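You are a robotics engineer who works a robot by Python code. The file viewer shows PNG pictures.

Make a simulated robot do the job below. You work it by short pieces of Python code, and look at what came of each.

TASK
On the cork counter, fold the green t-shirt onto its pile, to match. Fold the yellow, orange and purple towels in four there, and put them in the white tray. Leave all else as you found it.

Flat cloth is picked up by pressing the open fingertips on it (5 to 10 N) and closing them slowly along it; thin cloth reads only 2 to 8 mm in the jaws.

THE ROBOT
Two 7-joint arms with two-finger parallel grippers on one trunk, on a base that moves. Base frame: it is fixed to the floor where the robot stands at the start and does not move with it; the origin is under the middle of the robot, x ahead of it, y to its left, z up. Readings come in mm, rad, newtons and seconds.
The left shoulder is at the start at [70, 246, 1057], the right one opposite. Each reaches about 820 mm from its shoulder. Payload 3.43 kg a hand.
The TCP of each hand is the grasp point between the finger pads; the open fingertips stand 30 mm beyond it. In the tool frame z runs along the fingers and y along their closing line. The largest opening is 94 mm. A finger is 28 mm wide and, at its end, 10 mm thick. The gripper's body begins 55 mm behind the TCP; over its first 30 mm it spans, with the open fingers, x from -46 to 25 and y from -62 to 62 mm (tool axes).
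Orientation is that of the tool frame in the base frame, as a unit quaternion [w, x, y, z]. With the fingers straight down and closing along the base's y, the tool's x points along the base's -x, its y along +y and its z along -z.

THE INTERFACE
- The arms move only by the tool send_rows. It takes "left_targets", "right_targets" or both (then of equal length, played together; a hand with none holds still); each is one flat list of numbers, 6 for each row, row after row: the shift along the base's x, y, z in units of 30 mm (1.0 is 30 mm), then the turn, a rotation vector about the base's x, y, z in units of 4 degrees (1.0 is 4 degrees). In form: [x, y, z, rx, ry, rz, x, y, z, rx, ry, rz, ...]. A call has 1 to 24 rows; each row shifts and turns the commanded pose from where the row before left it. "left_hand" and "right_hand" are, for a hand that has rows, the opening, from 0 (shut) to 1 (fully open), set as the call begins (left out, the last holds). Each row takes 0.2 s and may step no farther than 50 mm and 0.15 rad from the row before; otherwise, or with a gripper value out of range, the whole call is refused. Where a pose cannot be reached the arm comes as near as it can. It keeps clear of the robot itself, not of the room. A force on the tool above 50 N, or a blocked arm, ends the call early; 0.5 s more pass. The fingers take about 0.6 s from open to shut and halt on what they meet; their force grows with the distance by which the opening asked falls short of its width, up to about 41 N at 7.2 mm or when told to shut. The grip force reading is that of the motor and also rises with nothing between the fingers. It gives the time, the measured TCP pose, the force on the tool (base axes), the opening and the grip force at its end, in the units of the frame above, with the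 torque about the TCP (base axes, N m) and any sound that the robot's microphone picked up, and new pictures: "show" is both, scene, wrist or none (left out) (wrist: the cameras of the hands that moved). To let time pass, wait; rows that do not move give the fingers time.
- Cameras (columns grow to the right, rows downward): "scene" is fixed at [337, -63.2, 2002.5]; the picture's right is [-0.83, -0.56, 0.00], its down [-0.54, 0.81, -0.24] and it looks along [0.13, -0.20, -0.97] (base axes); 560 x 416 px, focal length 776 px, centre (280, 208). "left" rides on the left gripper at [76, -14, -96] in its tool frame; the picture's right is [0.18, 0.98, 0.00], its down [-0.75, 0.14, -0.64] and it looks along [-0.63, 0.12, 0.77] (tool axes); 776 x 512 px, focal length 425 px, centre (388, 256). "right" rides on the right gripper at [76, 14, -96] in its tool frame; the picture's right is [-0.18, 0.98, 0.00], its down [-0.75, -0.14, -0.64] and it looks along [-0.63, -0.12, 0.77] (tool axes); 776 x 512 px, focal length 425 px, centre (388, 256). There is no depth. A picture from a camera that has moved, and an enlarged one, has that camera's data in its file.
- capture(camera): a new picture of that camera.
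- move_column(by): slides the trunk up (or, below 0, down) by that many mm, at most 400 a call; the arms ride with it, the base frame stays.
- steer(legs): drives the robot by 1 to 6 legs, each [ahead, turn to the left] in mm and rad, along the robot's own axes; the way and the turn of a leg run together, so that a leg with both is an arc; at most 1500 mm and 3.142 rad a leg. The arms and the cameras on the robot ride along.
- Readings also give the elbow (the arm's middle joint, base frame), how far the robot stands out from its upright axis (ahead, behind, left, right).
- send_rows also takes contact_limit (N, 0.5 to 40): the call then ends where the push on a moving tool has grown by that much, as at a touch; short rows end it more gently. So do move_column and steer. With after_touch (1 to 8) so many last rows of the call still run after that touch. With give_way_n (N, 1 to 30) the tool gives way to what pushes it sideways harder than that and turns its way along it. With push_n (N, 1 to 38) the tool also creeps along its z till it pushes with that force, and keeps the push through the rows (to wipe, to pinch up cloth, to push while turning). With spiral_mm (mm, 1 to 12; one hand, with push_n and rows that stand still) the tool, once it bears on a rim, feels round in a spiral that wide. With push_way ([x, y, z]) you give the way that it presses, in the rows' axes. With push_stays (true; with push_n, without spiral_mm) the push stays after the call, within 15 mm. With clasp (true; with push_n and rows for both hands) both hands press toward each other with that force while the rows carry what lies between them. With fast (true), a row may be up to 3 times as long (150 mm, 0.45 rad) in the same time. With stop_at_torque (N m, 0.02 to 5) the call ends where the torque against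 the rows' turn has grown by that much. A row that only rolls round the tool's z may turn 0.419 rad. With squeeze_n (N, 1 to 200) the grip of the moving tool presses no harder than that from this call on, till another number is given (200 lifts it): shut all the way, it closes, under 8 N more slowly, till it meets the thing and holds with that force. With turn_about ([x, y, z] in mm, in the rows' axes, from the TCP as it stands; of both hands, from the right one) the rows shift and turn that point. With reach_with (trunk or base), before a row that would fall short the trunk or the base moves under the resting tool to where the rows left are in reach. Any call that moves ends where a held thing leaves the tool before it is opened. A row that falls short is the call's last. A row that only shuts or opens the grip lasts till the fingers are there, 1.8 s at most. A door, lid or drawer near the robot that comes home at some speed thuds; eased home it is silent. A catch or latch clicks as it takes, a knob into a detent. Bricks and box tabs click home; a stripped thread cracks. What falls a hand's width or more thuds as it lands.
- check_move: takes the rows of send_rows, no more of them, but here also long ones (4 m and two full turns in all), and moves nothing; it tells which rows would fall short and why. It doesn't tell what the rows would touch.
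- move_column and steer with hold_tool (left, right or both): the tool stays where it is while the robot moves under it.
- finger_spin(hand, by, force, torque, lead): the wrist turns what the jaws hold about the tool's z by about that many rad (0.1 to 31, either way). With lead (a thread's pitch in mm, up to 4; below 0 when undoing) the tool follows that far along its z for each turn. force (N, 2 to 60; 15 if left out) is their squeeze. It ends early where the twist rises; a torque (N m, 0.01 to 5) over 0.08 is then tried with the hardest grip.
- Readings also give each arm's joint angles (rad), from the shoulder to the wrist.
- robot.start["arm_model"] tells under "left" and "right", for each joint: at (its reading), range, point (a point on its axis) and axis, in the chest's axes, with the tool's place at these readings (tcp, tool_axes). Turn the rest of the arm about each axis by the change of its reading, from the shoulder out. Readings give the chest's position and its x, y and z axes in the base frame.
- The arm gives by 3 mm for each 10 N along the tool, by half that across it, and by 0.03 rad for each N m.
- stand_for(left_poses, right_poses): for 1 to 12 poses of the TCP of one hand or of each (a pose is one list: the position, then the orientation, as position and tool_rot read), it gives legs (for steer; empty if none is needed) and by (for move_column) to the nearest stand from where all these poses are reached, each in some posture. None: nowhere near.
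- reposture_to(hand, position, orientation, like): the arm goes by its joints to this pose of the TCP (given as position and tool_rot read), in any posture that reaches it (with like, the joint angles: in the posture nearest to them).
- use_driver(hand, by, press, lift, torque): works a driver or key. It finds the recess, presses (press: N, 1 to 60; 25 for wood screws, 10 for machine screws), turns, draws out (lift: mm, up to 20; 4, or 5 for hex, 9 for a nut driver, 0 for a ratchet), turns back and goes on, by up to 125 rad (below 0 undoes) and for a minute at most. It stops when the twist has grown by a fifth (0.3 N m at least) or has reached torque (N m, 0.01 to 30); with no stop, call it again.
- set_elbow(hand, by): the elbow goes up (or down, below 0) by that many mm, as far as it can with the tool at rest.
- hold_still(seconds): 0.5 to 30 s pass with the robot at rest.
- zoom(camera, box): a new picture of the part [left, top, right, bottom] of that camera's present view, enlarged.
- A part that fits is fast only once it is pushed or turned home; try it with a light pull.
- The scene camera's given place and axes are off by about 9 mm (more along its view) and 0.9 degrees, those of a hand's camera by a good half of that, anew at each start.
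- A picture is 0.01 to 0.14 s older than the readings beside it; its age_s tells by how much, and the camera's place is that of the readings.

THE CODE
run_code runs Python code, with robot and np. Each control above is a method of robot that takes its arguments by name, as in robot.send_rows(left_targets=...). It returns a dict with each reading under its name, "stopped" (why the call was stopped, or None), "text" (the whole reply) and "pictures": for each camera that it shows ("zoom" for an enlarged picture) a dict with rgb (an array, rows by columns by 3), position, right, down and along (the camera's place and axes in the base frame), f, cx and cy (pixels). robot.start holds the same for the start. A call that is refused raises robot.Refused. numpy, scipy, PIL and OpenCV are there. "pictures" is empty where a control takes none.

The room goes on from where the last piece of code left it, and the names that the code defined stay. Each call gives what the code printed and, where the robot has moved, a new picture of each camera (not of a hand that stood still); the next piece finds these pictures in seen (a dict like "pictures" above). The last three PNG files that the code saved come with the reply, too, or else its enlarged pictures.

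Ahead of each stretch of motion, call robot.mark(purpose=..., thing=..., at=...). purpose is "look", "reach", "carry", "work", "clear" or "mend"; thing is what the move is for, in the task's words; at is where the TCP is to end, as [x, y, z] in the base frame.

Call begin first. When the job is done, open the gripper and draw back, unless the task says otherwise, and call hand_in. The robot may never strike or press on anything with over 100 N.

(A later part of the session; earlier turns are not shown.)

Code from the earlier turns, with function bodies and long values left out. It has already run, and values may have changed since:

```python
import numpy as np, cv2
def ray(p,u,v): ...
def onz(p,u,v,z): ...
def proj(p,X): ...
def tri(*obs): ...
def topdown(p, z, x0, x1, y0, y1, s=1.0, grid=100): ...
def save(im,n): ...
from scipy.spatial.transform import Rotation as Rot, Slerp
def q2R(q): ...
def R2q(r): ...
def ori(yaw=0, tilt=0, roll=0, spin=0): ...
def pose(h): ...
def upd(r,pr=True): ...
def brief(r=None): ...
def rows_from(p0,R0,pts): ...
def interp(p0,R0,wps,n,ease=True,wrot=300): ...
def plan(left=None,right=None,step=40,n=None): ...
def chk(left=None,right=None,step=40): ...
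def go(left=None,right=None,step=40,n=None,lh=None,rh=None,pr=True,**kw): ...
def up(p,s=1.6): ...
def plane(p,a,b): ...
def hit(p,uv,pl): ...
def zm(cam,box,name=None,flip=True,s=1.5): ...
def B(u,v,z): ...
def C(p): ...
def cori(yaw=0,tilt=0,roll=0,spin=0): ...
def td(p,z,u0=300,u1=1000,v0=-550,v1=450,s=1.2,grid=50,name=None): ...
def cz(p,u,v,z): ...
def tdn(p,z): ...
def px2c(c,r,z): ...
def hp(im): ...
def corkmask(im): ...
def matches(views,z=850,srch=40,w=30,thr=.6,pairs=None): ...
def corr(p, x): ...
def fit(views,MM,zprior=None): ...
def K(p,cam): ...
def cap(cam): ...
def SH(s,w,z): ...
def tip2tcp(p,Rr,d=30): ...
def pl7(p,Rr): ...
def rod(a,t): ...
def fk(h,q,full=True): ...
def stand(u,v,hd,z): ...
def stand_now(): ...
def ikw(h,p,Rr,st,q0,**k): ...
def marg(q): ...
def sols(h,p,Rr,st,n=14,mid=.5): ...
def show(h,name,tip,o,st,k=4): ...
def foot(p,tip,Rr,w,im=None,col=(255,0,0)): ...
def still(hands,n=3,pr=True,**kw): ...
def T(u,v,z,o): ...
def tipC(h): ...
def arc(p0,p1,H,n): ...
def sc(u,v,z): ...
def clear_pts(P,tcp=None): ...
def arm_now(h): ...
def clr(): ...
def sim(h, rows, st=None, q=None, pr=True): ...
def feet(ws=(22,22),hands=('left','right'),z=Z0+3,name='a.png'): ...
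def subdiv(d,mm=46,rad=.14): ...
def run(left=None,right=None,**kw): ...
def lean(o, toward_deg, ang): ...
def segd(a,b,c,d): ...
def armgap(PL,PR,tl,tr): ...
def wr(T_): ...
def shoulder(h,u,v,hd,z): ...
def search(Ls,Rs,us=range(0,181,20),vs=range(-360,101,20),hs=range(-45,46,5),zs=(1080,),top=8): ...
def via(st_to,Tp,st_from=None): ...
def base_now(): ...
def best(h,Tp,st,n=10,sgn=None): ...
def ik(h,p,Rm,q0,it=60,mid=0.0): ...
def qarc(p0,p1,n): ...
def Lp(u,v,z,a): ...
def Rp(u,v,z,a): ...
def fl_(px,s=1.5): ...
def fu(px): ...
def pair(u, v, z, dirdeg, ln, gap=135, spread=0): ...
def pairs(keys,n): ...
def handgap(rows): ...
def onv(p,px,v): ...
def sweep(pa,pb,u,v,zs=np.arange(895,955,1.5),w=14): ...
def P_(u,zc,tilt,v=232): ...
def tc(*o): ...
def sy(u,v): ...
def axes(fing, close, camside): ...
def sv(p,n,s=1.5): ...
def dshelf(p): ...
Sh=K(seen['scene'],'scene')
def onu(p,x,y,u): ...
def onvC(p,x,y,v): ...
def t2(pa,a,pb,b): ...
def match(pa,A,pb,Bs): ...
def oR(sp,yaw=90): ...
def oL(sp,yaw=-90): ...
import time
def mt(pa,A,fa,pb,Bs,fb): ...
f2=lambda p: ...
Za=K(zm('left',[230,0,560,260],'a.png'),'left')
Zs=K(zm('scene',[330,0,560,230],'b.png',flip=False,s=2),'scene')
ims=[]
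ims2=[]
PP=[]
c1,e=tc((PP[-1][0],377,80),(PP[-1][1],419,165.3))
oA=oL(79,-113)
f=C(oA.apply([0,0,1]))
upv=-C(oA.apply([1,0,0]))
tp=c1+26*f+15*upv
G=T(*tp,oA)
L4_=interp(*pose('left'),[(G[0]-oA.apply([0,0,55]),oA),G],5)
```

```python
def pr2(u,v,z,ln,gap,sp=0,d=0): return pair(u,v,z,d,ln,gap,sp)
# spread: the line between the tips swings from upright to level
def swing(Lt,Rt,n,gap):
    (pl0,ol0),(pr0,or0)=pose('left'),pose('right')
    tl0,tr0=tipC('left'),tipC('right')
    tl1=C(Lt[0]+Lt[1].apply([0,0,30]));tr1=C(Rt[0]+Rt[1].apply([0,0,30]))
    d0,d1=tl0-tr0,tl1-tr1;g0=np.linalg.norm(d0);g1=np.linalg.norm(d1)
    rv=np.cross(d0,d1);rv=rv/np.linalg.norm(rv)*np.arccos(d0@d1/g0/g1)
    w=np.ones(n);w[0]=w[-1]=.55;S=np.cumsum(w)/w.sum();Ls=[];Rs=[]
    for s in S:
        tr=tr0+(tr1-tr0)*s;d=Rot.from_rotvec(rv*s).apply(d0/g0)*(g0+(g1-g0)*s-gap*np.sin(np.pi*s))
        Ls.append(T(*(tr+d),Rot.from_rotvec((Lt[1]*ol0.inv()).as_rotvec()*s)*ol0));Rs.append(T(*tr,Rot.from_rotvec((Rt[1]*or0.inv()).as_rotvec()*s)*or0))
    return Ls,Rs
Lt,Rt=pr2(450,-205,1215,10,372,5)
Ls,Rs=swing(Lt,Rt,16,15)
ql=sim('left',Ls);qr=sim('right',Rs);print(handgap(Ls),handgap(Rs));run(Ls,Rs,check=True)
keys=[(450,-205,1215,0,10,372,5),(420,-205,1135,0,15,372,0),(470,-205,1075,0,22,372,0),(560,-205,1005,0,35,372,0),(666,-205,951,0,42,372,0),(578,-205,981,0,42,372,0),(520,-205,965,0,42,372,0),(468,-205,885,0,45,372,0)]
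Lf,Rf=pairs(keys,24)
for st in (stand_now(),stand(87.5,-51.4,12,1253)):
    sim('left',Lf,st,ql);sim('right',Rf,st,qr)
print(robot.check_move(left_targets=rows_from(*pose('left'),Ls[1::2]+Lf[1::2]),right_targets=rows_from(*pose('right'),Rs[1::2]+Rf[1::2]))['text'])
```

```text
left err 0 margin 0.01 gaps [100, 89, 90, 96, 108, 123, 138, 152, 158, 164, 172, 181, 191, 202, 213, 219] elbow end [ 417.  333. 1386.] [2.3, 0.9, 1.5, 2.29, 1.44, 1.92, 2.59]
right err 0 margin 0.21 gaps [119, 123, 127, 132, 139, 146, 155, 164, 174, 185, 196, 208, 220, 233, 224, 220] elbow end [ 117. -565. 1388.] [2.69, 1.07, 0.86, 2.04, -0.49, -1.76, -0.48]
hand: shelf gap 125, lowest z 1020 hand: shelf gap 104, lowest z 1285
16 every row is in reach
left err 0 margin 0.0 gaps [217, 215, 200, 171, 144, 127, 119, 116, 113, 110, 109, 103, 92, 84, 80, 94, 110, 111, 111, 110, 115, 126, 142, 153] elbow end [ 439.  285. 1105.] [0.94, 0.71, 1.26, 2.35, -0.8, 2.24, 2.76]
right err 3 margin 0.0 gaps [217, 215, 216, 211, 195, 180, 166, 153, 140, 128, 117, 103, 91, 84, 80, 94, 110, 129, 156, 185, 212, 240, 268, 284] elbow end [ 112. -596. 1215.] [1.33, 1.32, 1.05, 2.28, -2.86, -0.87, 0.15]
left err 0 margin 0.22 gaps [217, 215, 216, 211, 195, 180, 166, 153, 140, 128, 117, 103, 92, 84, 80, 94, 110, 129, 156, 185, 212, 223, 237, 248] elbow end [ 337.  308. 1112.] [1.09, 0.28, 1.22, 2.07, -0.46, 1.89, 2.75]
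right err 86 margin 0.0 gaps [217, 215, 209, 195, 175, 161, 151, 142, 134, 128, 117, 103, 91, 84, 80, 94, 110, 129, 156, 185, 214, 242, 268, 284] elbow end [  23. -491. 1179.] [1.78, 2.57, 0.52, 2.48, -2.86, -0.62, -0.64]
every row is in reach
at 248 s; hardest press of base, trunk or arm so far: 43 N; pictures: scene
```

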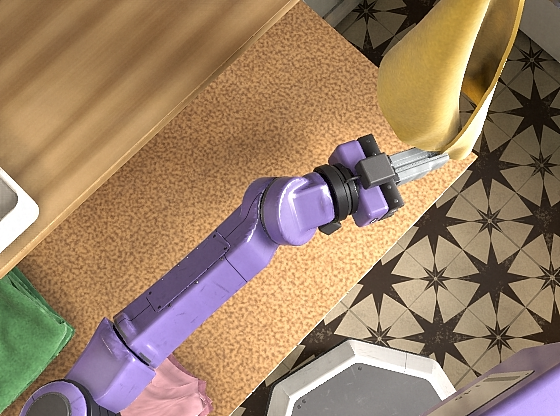

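```python
stN=stand(8,-44,4,1253)
def carry(st,h):  # pose of a hand after riding along to st
    return via(stand_now(),pose(h),st)
pl,prr=carry(stN,'left'),carry(stN,'right')
print(C(pl[0]),C(prr[0]))
def swing(Lt,Rt,n,gap,L0=None,R0=None):
    (pl0,ol0),(pr0,or0)=L0 or pose('left'),R0 or pose('right')
    tl0,tr0=C(pl0+ol0.apply([0,0,30])),C(pr0+or0.apply([0,0,30]))
    tl1=C(Lt[0]+Lt[1].apply([0,0,30]));tr1=C(Rt[0]+Rt[1].apply([0,0,30]))
    d0,d1=tl0-tr0,tl1-tr1;g0=np.linalg.norm(d0);g1=np.linalg.norm(d1)
    rv=np.cross(d0,d1);rv=rv/np.linalg.norm(rv)*np.arccos(d0@d1/g0/g1)
    w=np.ones(n);w[0]=w[-1]=.55;S=np.cumsum(w)/w.sum();Ls=[];Rs=[]
    for s in S:
        tr=tr0+(tr1-tr0)*s;d=Rot.from_rotvec(rv*s).apply(d0/g0)*(g0+(g1-g0)*s-gap*np.sin(np.pi*s))
        Ls.append(T(*(tr+d),Rot.from_rotvec((Lt[1]*ol0.inv()).as_rotvec()*s)*ol0));Rs.append(T(*tr,Rot.from_rotvec((Rt[1]*or0.inv()).as_rotvec()*s)*or0))
    return Ls,Rs
for zc in (1253,1150,1050):
  st=stand(8,-44,4,zc);print(zc)
  Ls,Rs=swing(Lt,Rt,16,15,pl,prr)
  ql=sim('left',Ls,st);qr=sim('right',Rs,st)
  sim('left',Lf,st,ql);sim('right',Rf,st,qr)
```

```text
[ 398.3 -199.5 1103.1] [ 473.5 -247.4 1494. ]
1253
left err 0 margin 0.39 gaps [171, 173, 174, 176, 177, 179, 180, 179, 180, 181, 185, 190, 196, 204, 214, 219] elbow end [ 278.  308. 1417.] [2.22, 0.4, 1.4, 1.76, 1.52, 1.71, 2.29]
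right err 0 margin 0.2 gaps [94, 100, 106, 113, 122, 132, 142, 154, 166, 178, 191, 204, 218, 232, 224, 219] elbow end [ 151. -568. 1290.] [2.71, 1.48, 0.93, 2.02, -0.5, -2.24, -0.15]
left err 0 margin 0.23 gaps [217, 215, 216, 211, 195, 180, 166, 153, 140, 128, 117, 103, 92, 84, 80, 94, 110, 129, 156, 185, 212, 240, 268, 284] elbow end [ 298.  307. 1119.] [1.09, 0.39, 1.34, 1.96, -0.34, 1.76, 2.75]
right err 0 margin 0.18 gaps [217, 215, 216, 211, 195, 180, 166, 153, 140, 128, 117, 103, 91, 84, 80, 94, 110, 129, 156, 185, 212, 240, 268, 284] elbow end [  22. -536. 1125.] [2.34, 2.15, 0.23, 2.26, -2.63, -0.86, -0.52]
1150
left err 0 margin 0.44 gaps [171, 173, 174, 176, 177, 179, 180, 179, 180, 181, 185, 190, 196, 204, 214, 219] elbow end [ 255.  286. 1352.] [2.38, 0.33, 1.44, 1.52, 1.57, 1.94, 2.05]
right err 1299 margin 0.0 gaps [65, 20, 21, 11, -1, -15, -40, -48, -50, -30, -41, -27, 7, 38, 69, 88] elbow end [ 335. -140. 1073.] [1.18, -0.4, 2.57, 0.25, 2.32, -2.86, 3.0]
left err 0 margin 0.23 gaps [217, 215, 216, 211, 195, 180, 166, 153, 140, 128, 117, 103, 92, 84, 80, 94, 110, 129, 156, 185, 212, 240, 253, 258] elbow end [ 329.  310. 1103.] [1.43, 0.39, 1.34, 2.13, -0.07, 1.88, 2.75]
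right err 307 margin 0.0 gaps [217, 215, 216, 211, 195, 180, 166, 153, 140, 128, 117, 103, 91, 84, 80, 94, 110, 129, 156, 185, 212, 240, 268, 284] elbow end [  69. -573. 1184.] [0.99, 1.87, 1.66, 2.47, -2.46, -0.81, -0.09]
1050
left err 0 margin 0.44 gaps [171, 173, 174, 176, 177, 179, 180, 179, 180, 181, 185, 190, 196, 204, 214, 219] elbow end [ 231.  241. 1284.] [2.52, 0.18, 1.4, 1.14, 1.54, 2.24, 1.72]
right err 1197 margin 0.0 gaps [-8, 12, -17, 12, -19, -4, -15, -29, -38, -35, -20, -15, -26, -14, 11, 27] elbow end [ 347. -139. 1051.] [1.48, -0.4, 2.57, 0.24, 2.29, -2.86, 3.0]
left err 0 margin 0.22 gaps [217, 215, 216, 211, 195, 180, 166, 153, 140, 128, 117, 103, 92, 84, 80, 94, 110, 129, 156, 185, 212, 240, 260, 261] elbow end [ 328.  312. 1094.] [1.75, 0.4, 1.41, 2.2, 0.27, 1.88, 2.76]
right err 1292 margin 0.0 gaps [46, 81, 138, 307, 305, 304, 296, 286, 277, 269, 262, 254, 247, 241, 237, 246, 255, 257, 259, 262, 275, 306, 374, 493] elbow end [-141. -173.  922.] [-1.15, -0.4, 2.57, 2.51, 2.86, -1.62, -3.0]
at 248 s; hardest press of base, trunk or arm so far: 43 N; pictures: none, as the robot has not moved
```

```python
robot.mark(purpose='work',thing='yellow towel',at=Lt[0].round().tolist())
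r=robot.steer(legs=[[-80,np.radians(4-base_now()[2])]]);upd(r);print(base_now());clr()
if not r['stopped']:
    Ls,Rs=swing(Lt,Rt,16,15);sim('left',Ls);sim('right',Rs)
    if run(Ls,Rs,check=True): r=run(Ls,Rs);clr()
```

```text
t 250.2 stopped: None | sound: None
  l [ 354.9 -270.6 1102.4] F [-2.2  3.1 -1.4] w 3.9 g 24.7 elb [ 354.  242. 1126.] j [1.08, 0.38, 1.73, 1.82, 1.87, 0.5, 2.12]
  r [ 420.3 -331.8 1493.4] F [0.1 0.1 0.7] w 6.8 g 34.5 elb [ 156. -438. 1480.] j [2.68, 0.53, 0.99, 0.99, 0.76, -2.84, -0.63]
(np.float64(8.401057725187998), np.float64(-45.32805123869831), np.float64(3.930752906902089), np.float64(1252.5))
   left elbow [ 305.  302. 1125.] wrist [ 413.  -16. 1139.] shelf gap [277. 171. 173.]
   right elbow [ 234. -402. 1480.] wrist [ 486. -299. 1677.] shelf gap [374.  92.  94.]
left err 0 margin 0.39 gaps [172, 173, 175, 176, 178, 179, 180, 179, 180, 181, 185, 190, 196, 204, 214, 219] elbow end [ 278.  308. 1417.] [2.22, 0.41, 1.4, 1.76, 1.52, 1.71, 2.29]
right err 0 margin 0.2 gaps [94, 100, 106, 113, 122, 132, 142, 154, 166, 178, 191, 204, 218, 232, 224, 219] elbow end [ 152. -569. 1291.] [2.71, 1.48, 0.93, 2.02, -0.5, -2.23, -0.15]
16 every row is in reach
t 254.2 stopped: None | sound: None
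  l [ 434.2  -96.6 1244.3] F [-0.9  0.5 -0.6] w 3.9 g 24.4 elb [ 329.  253. 1417.] j [2.22, 0.41, 1.4, 1.77, 1.52, 1.7, 2.29]
  r [ 364.5 -467.5 1244.1] F [-0.2 -0.4  0.9] w 6.5 g 33.4 elb [  45. -587. 1288.] j [2.62, 1.49, 1.02, 2.02, -0.49, -2.25, -0.14]
  tips [ 449.7  -18.6 1214.9] [ 448.8 -390.7 1214.7]
   left elbow [ 277.  309. 1417.] wrist [ 411.    1. 1431.] shelf gap [357. 254. 221.]
   right elbow [ 152. -569. 1288.] wrist [ 410. -409. 1431.] shelf gap [432. 255. 221.]
at 254 s; hardest press of base, trunk or arm so far: 43 N; pictures: scene, right, left
```

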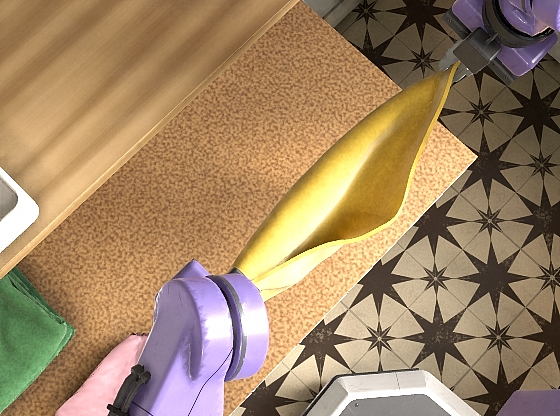

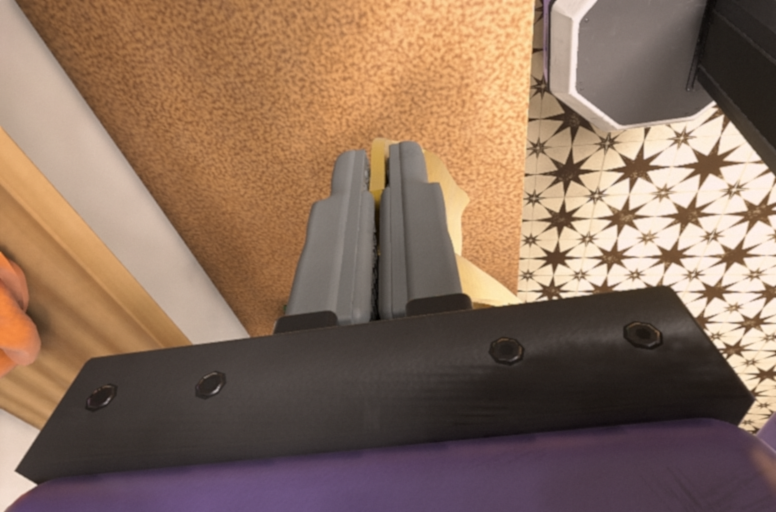

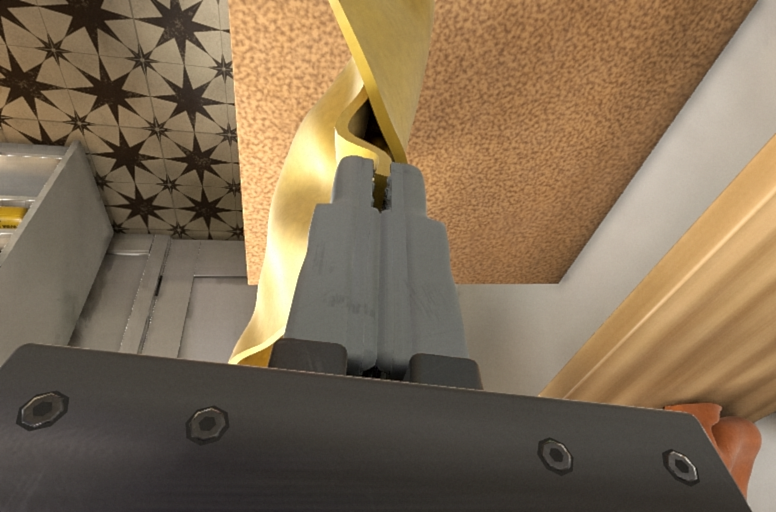

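```python
time.sleep(1)
S=cap('scene');Lp=cap('left');Rp=cap('right')
Zs=K(zm('scene',[200,40,500,310],'b.png',flip=False,s=2),'scene')
save(up(Lp,1.5),'a.png');save(up(Rp,1.5),'c.png')
for z in (1240,1215,1190):
    P=np.array([cz(Sh if 0 else S,x,y,z) for x,y in ((456,66),(435,120),(415,170),(395,220),(360,238),(325,245),(290,262),(252,283))]);print(z,P[:,:2].round().tolist(),np.linalg.norm(np.diff(P,axis=0),axis=1).sum())
```

```text
1240 [[442.0, -381.0], [417.0, -319.0], [395.0, -264.0], [374.0, -210.0], [387.0, -171.0], [408.0, -141.0], [421.0, -104.0], [433.0, -62.0]] 344.08058399752235
1215 [[445.0, -393.0], [420.0, -330.0], [397.0, -272.0], [376.0, -217.0], [389.0, -177.0], [410.0, -146.0], [423.0, -107.0], [436.0, -64.0]] 355.2196926615634
1190 [[448.0, -405.0], [422.0, -340.0], [399.0, -281.0], [377.0, -223.0], [390.0, -182.0], [412.0, -150.0], [426.0, -110.0], [439.0, -66.0]] 366.3588013256043
at 257 s; hardest press of base, trunk or arm so far: 43 N; pictures: b.png, a.png, c.png
```

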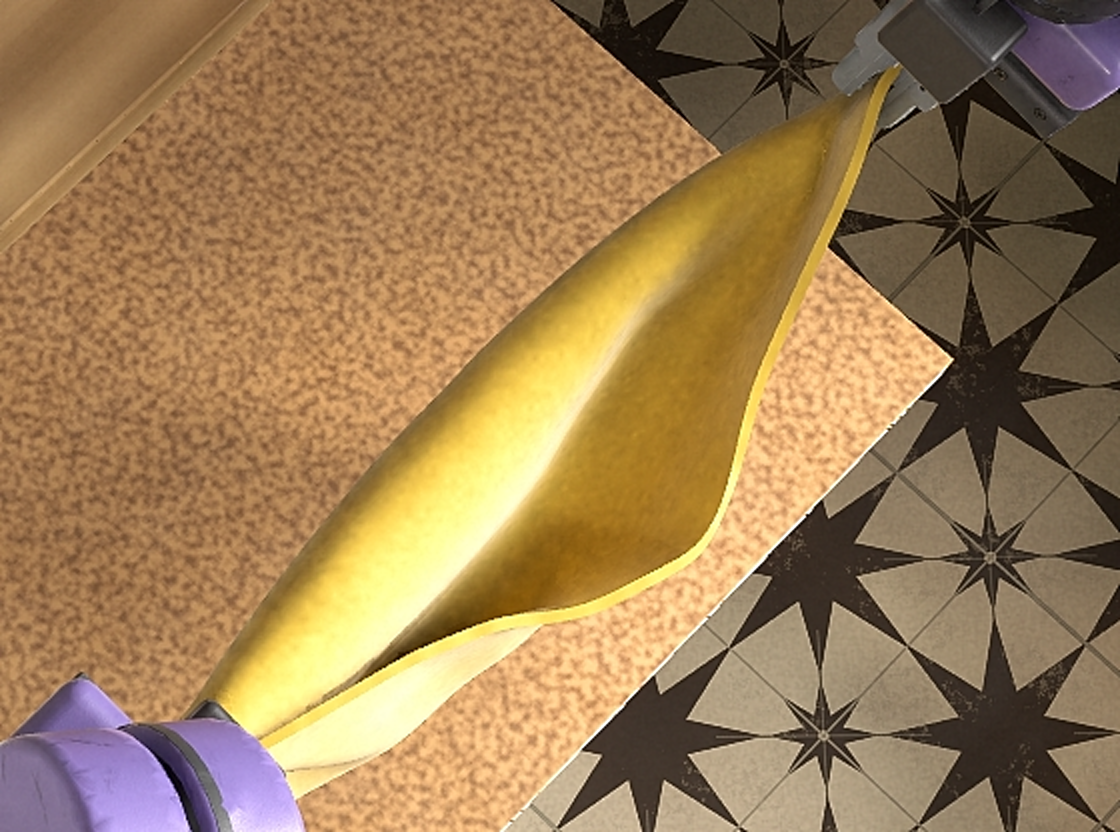

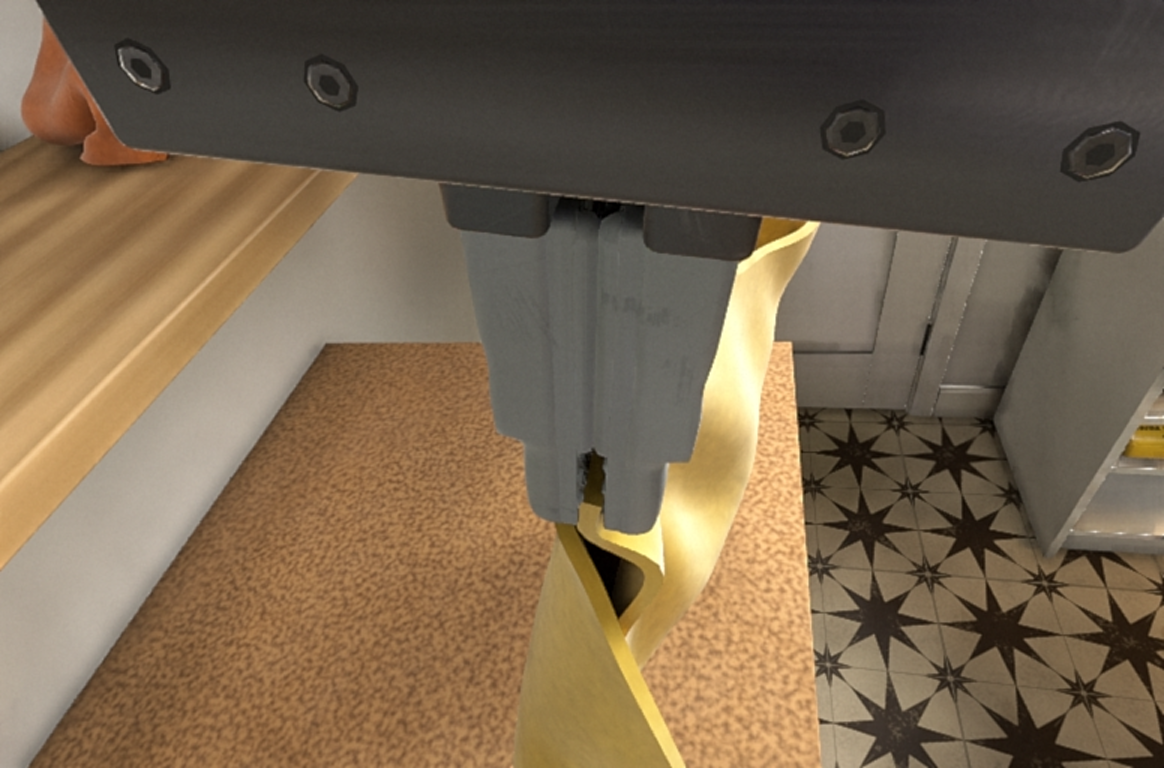

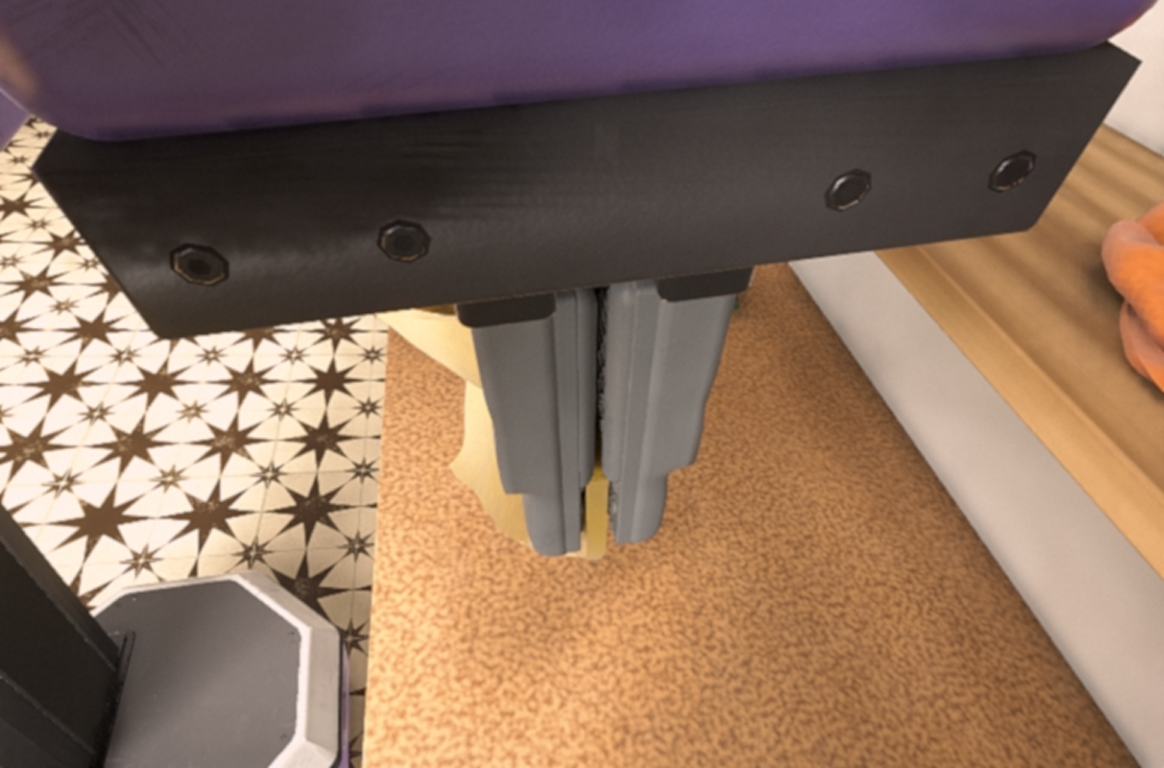

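```python
Za=K(zm('left',[300,80,460,230],'a.png'),'left')
Zb=K(zm('right',[330,100,560,330],'b.png'),'right')
Zc=K(zm('left',[200,0,560,240],'c.png'),'left')
```

```text
at 257 s; hardest press of base, trunk or arm so far: 43 N; pictures: a.png, b.png, c.png
```

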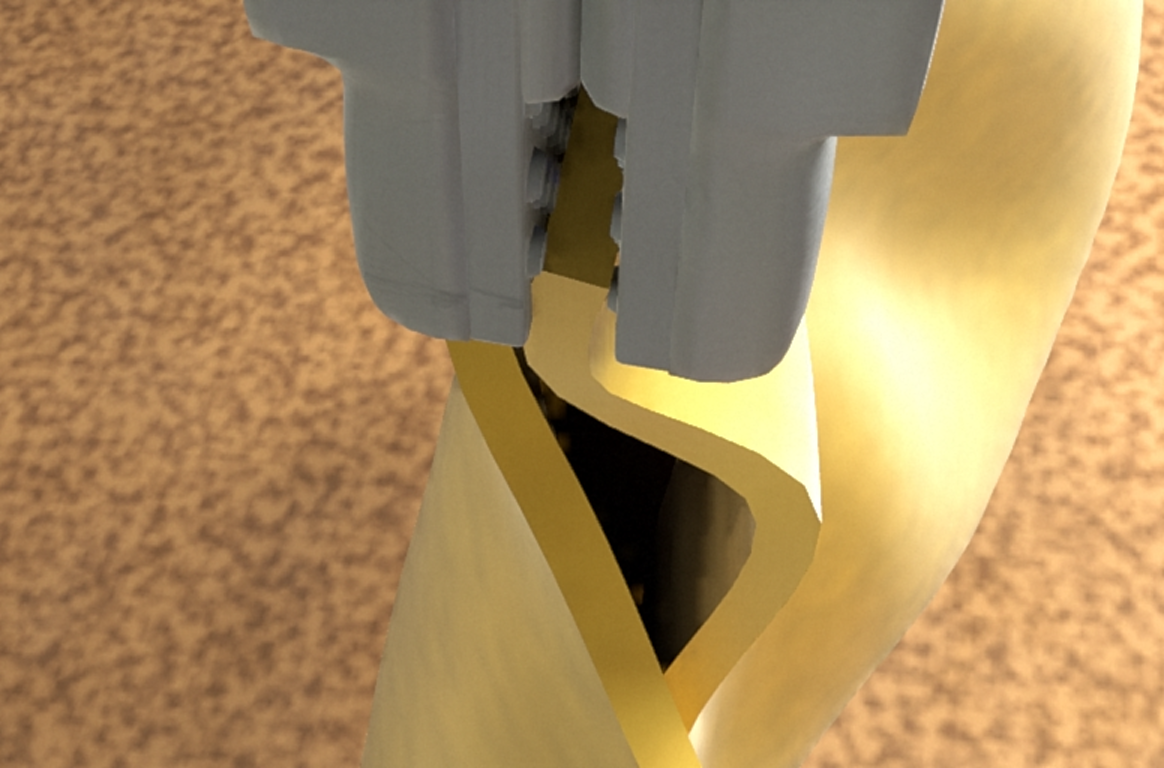

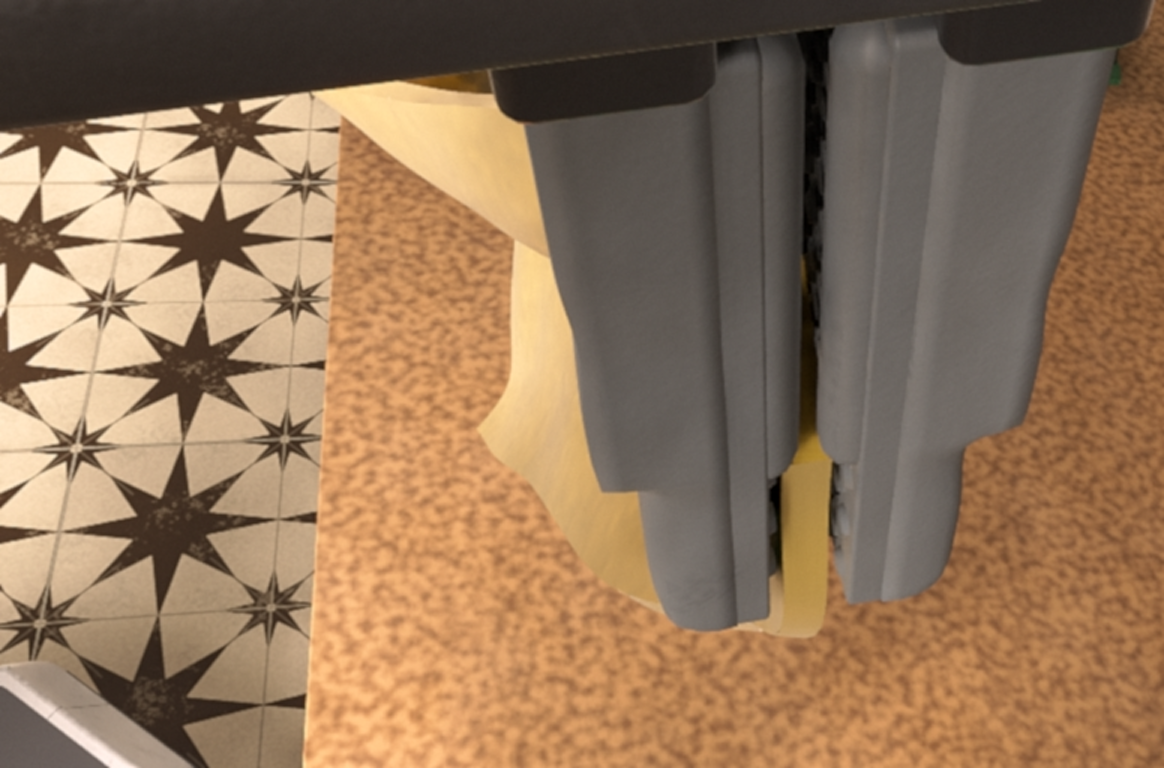

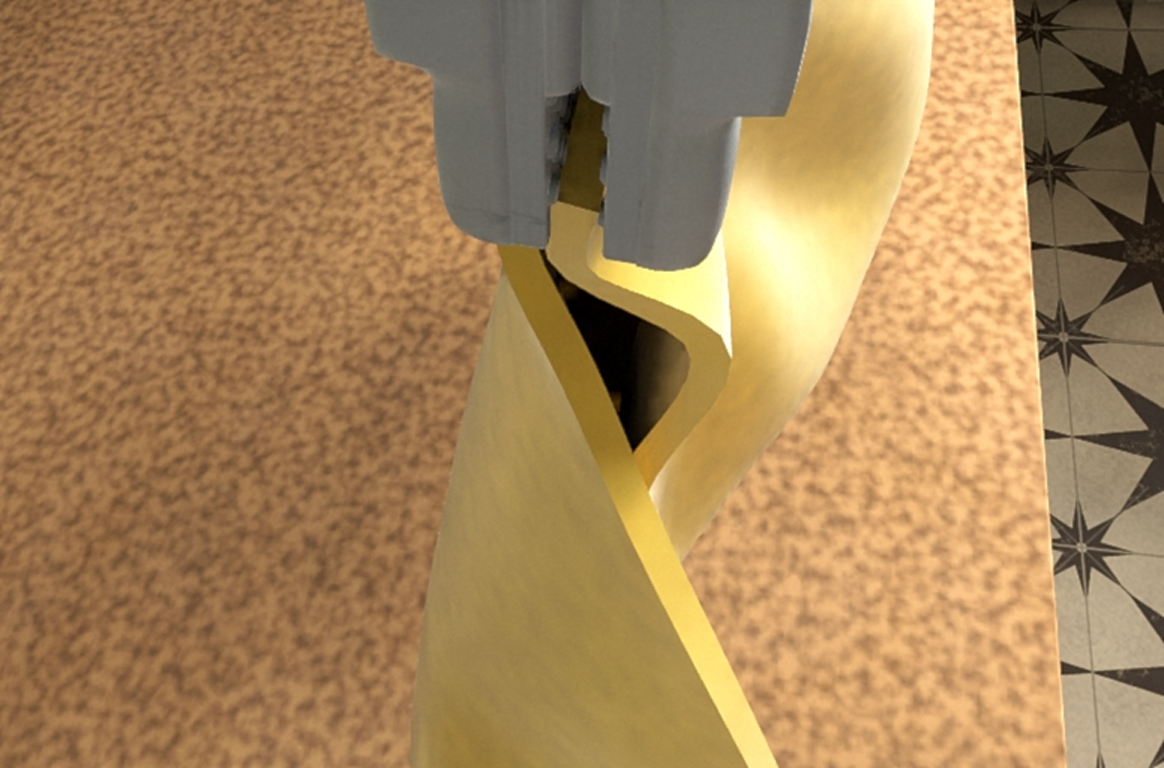

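```python
oRh=lean(oR(10,122),190,14)
Rt2=T(465,-250,1445,oRh);Lt2=T(440,-130,1110,oL(65,-105))
Ls,Rs=swing(Lt2,Rt2,14,15)
ql=sim('left',Ls);qr=sim('right',Rs)
L5=interp(*Lt2,[T(450,-70,1095,oL(80,-105))],4);sim('left',L5,q=ql);print(handgap(Ls+L5))
robot.mark(purpose='mend',thing='yellow towel',at=L5[-1][0].round().tolist())
if run(Ls,Rs,check=True):
    r=run(Ls,Rs)
    if not r['stopped']:
        still(['left'],1,left_hand=50/94,pr=False);r=run(L5)
        upd(robot.hold_still(seconds=3),False);time.sleep(2)
        Za=K(zm('left',[200,0,600,300],'a.png'),'left')
        Zs=K(zm('scene',[260,0,560,260],'b.png',flip=False,s=2),'scene')
```

```text
left err 0 margin 0.58 gaps [212, 200, 187, 175, 164, 154, 144, 136, 128, 120, 109, 100, 92, 88] elbow end [ 310.  345. 1196.] [1.34, 0.53, 1.7, 1.7, 2.05, 1.01, 1.77]
right err 0 margin 0.27 gaps [226, 235, 222, 211, 200, 190, 180, 171, 164, 157, 152, 148, 145, 142] elbow end [ 217. -452. 1458.] [2.69, 0.74, 1.19, 1.33, 0.17, -2.48, -0.44]
left err 0 margin 0.62 gaps [85, 81, 81, 83] elbow end [ 270.  378. 1146.] [1.09, 0.67, 1.85, 1.66, 2.25, 1.14, 1.38]
hand: shelf gap 86, lowest z 1015
14 every row is in reach
t 260.0 stopped: None | sound: None
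  l [ 420.6 -183.5 1122.7] F [-1.6  2.9 -1.4] w 3.9 g 25.4 elb [ 367.  284. 1196.] j [1.34, 0.54, 1.7, 1.71, 2.05, 1.0, 1.78]
  r [ 406.9 -335.2 1475. ] F [-0.2  0.   0.3] w 6.1 g 32.1 elb [ 130. -481. 1461.] j [2.71, 0.72, 1.17, 1.32, 0.18, -2.48, -0.45]
  tips [ 440.2 -130.1 1110. ] [ 465.4 -249.8 1445.8]
t 262.1 stopped: None | sound: None
  l [ 441.5 -123.8 1100.8] F [-2.2  2.9 -1.6] w 49.9 g 0.0 elb [ 334.  323. 1147.] j [1.09, 0.67, 1.84, 1.67, 2.25, 1.13, 1.38]
  r [ 406.8 -334.7 1475.1] F [-0.2  0.3  0.3] w 6.1 g 32.1 elb [ 130. -481. 1461.] j [2.71, 0.72, 1.17, 1.32, 0.18, -2.48, -0.45]
  tips [ 449.   -69.8 1095.6] [ 465.2 -249.4 1445.9]
at 268 s; hardest press of base, trunk or arm so far: 43 N; pictures: scene, right, left, a.png, b.png
```

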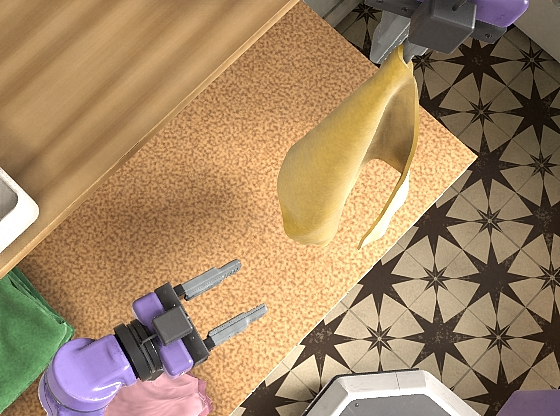

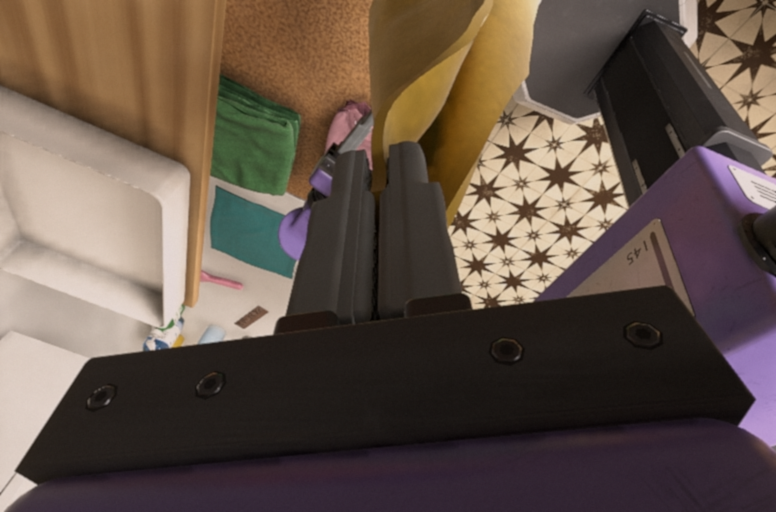

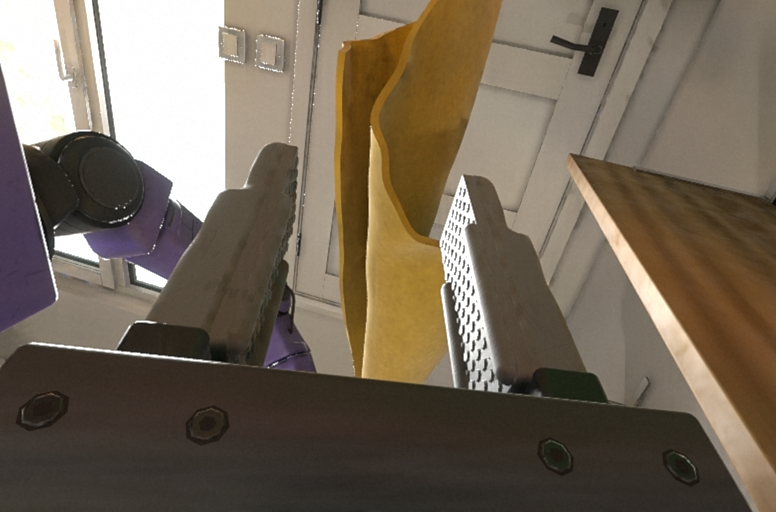

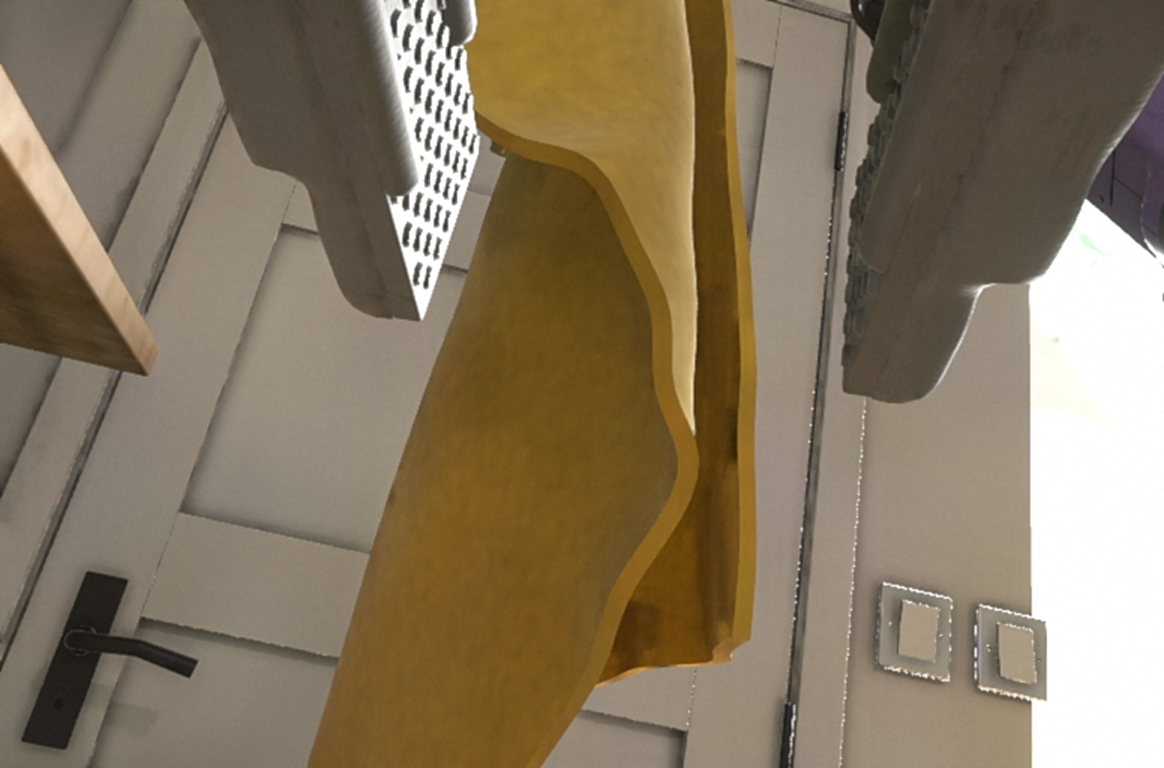

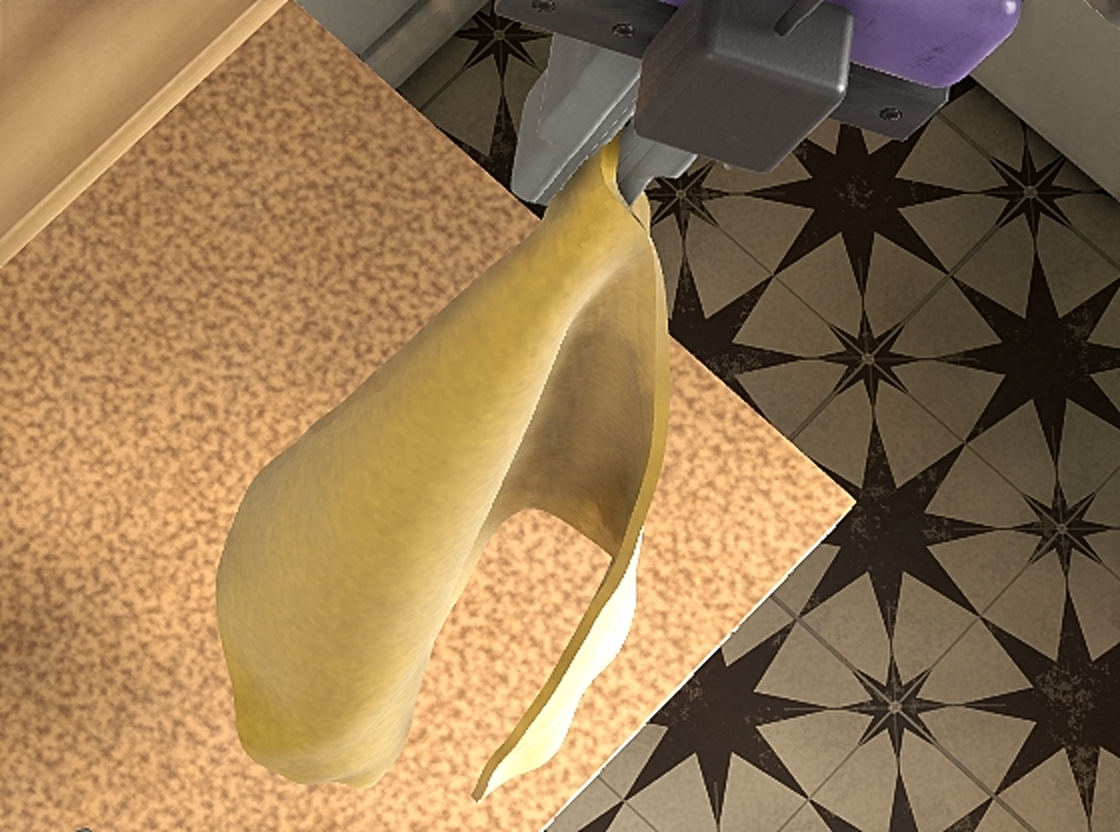

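```python
print('c1',mt(Za,[(742,640)],fl_,Zs,[(477,797)],f2))
print('top',mt(Za,[(745,540),(747,400),(742,260),(728,100)],fl_,Zs,[(477,797),(490,765),(530,715),(580,630),(630,530),(660,430)],f2))
print('side',mt(Za,[(722,655),(690,664),(640,670)],fl_,Zs,[(477,797),(510,780),(550,762),(580,705),(620,660),(633,600)],f2))
print('lobe',mt(Za,[(600,180),(650,290),(665,390),(688,460),(650,545),(605,630)],fl_,Zs,[(218,590),(235,690),(245,750),(290,778),(340,783),(375,785),(405,745),(420,680),(450,600)],f2))
td(Zs,1068,330,560,-330,-80,4,25,'a.png')
```

```text
c1 [([388.0, -198.0, 1066.0], 1.1)]
top [([390.0, -198.0, 1087.0], 0.0), ([391.0, -203.0, 1120.0], 0.1), ([393.0, -220.0, 1164.0], 0.1), ([398.0, -242.0, 1228.0], 0.2)]
side [([380.0, -234.0, 1064.0], 0.0), ([384.0, -248.0, 1062.0], 0.1), ([388.0, -282.0, 1059.0], 0.2)]
lobe [([448.0, -139.0, 1139.0], 0.1), ([431.0, -151.0, 1123.0], 0.1), ([422.0, -163.0, 1107.0], 0.0), ([416.0, -168.0, 1095.0], 2.5), ([419.0, -172.0, 1077.0], 1.0), ([422.0, -182.0, 1060.0], 0.0)]
at 268 s; hardest press of base, trunk or arm so far: 43 N; pictures: a.png
```

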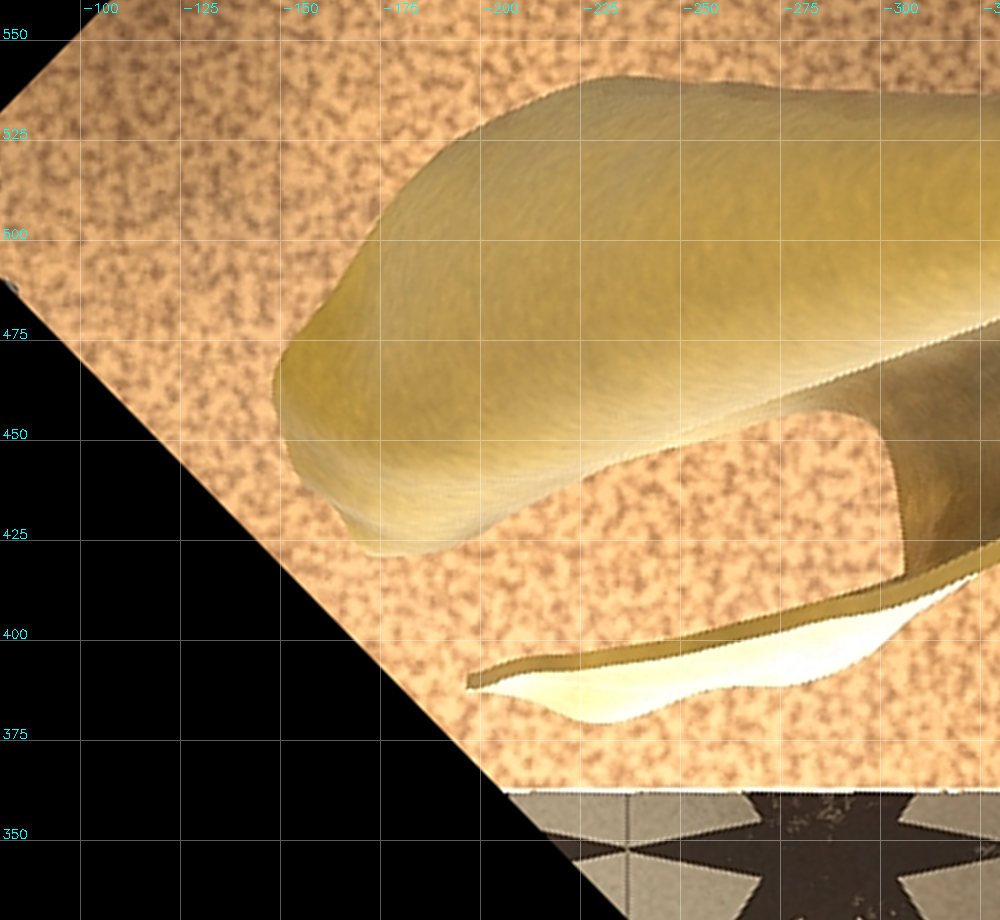

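```python
oA=oL(84,-78);G=T(386,-227,1081,oA)
L4_=interp(*pose('left'),[(G[0]-oA.apply([0,0,115]),oA),G],9);sim('left',L4_);print(handgap(L4_))
robot.mark(purpose='reach',thing='yellow towel',at=G[0].round().tolist())
if run(L4_,check=True):
    r=run(L4_,lh=40/94)
    Za=K(zm('left',[250,60,540,280],'a.png'),'left')
    Zs=K(zm('scene',[260,130,460,330],'b.png',flip=False,s=2),'scene')
```

```text
left err 0 margin 0.21 gaps [105, 146, 188, 228, 262, 256, 251, 245, 242] elbow end [ 325.  311. 1192.] [1.38, 0.4, 1.29, 2.02, 2.43, -0.32, 2.17]
hand: shelf gap 104, lowest z 992
9 every row is in reach
t 270.1 stopped: None | sound: None
  l [ 337.3 -264.2 1084.5] F [-2.4  4.6 -2.8] w 39.9 g 0.0 elb [ 375.  247. 1188.] j [1.36, 0.4, 1.3, 2.01, 2.44, -0.31, 2.15]
  r [ 406.9 -335.1 1475. ] F [-0.3 -0.1  0.1] w 6.1 g 32.1 elb [ 130. -481. 1461.] j [2.71, 0.72, 1.17, 1.32, 0.18, -2.48, -0.45]
  tips [ 386.  -227.5 1081.5] [ 465.4 -249.8 1445.8]
at 271 s; hardest press of base, trunk or arm so far: 43 N; pictures: scene, left, a.png, b.png
```

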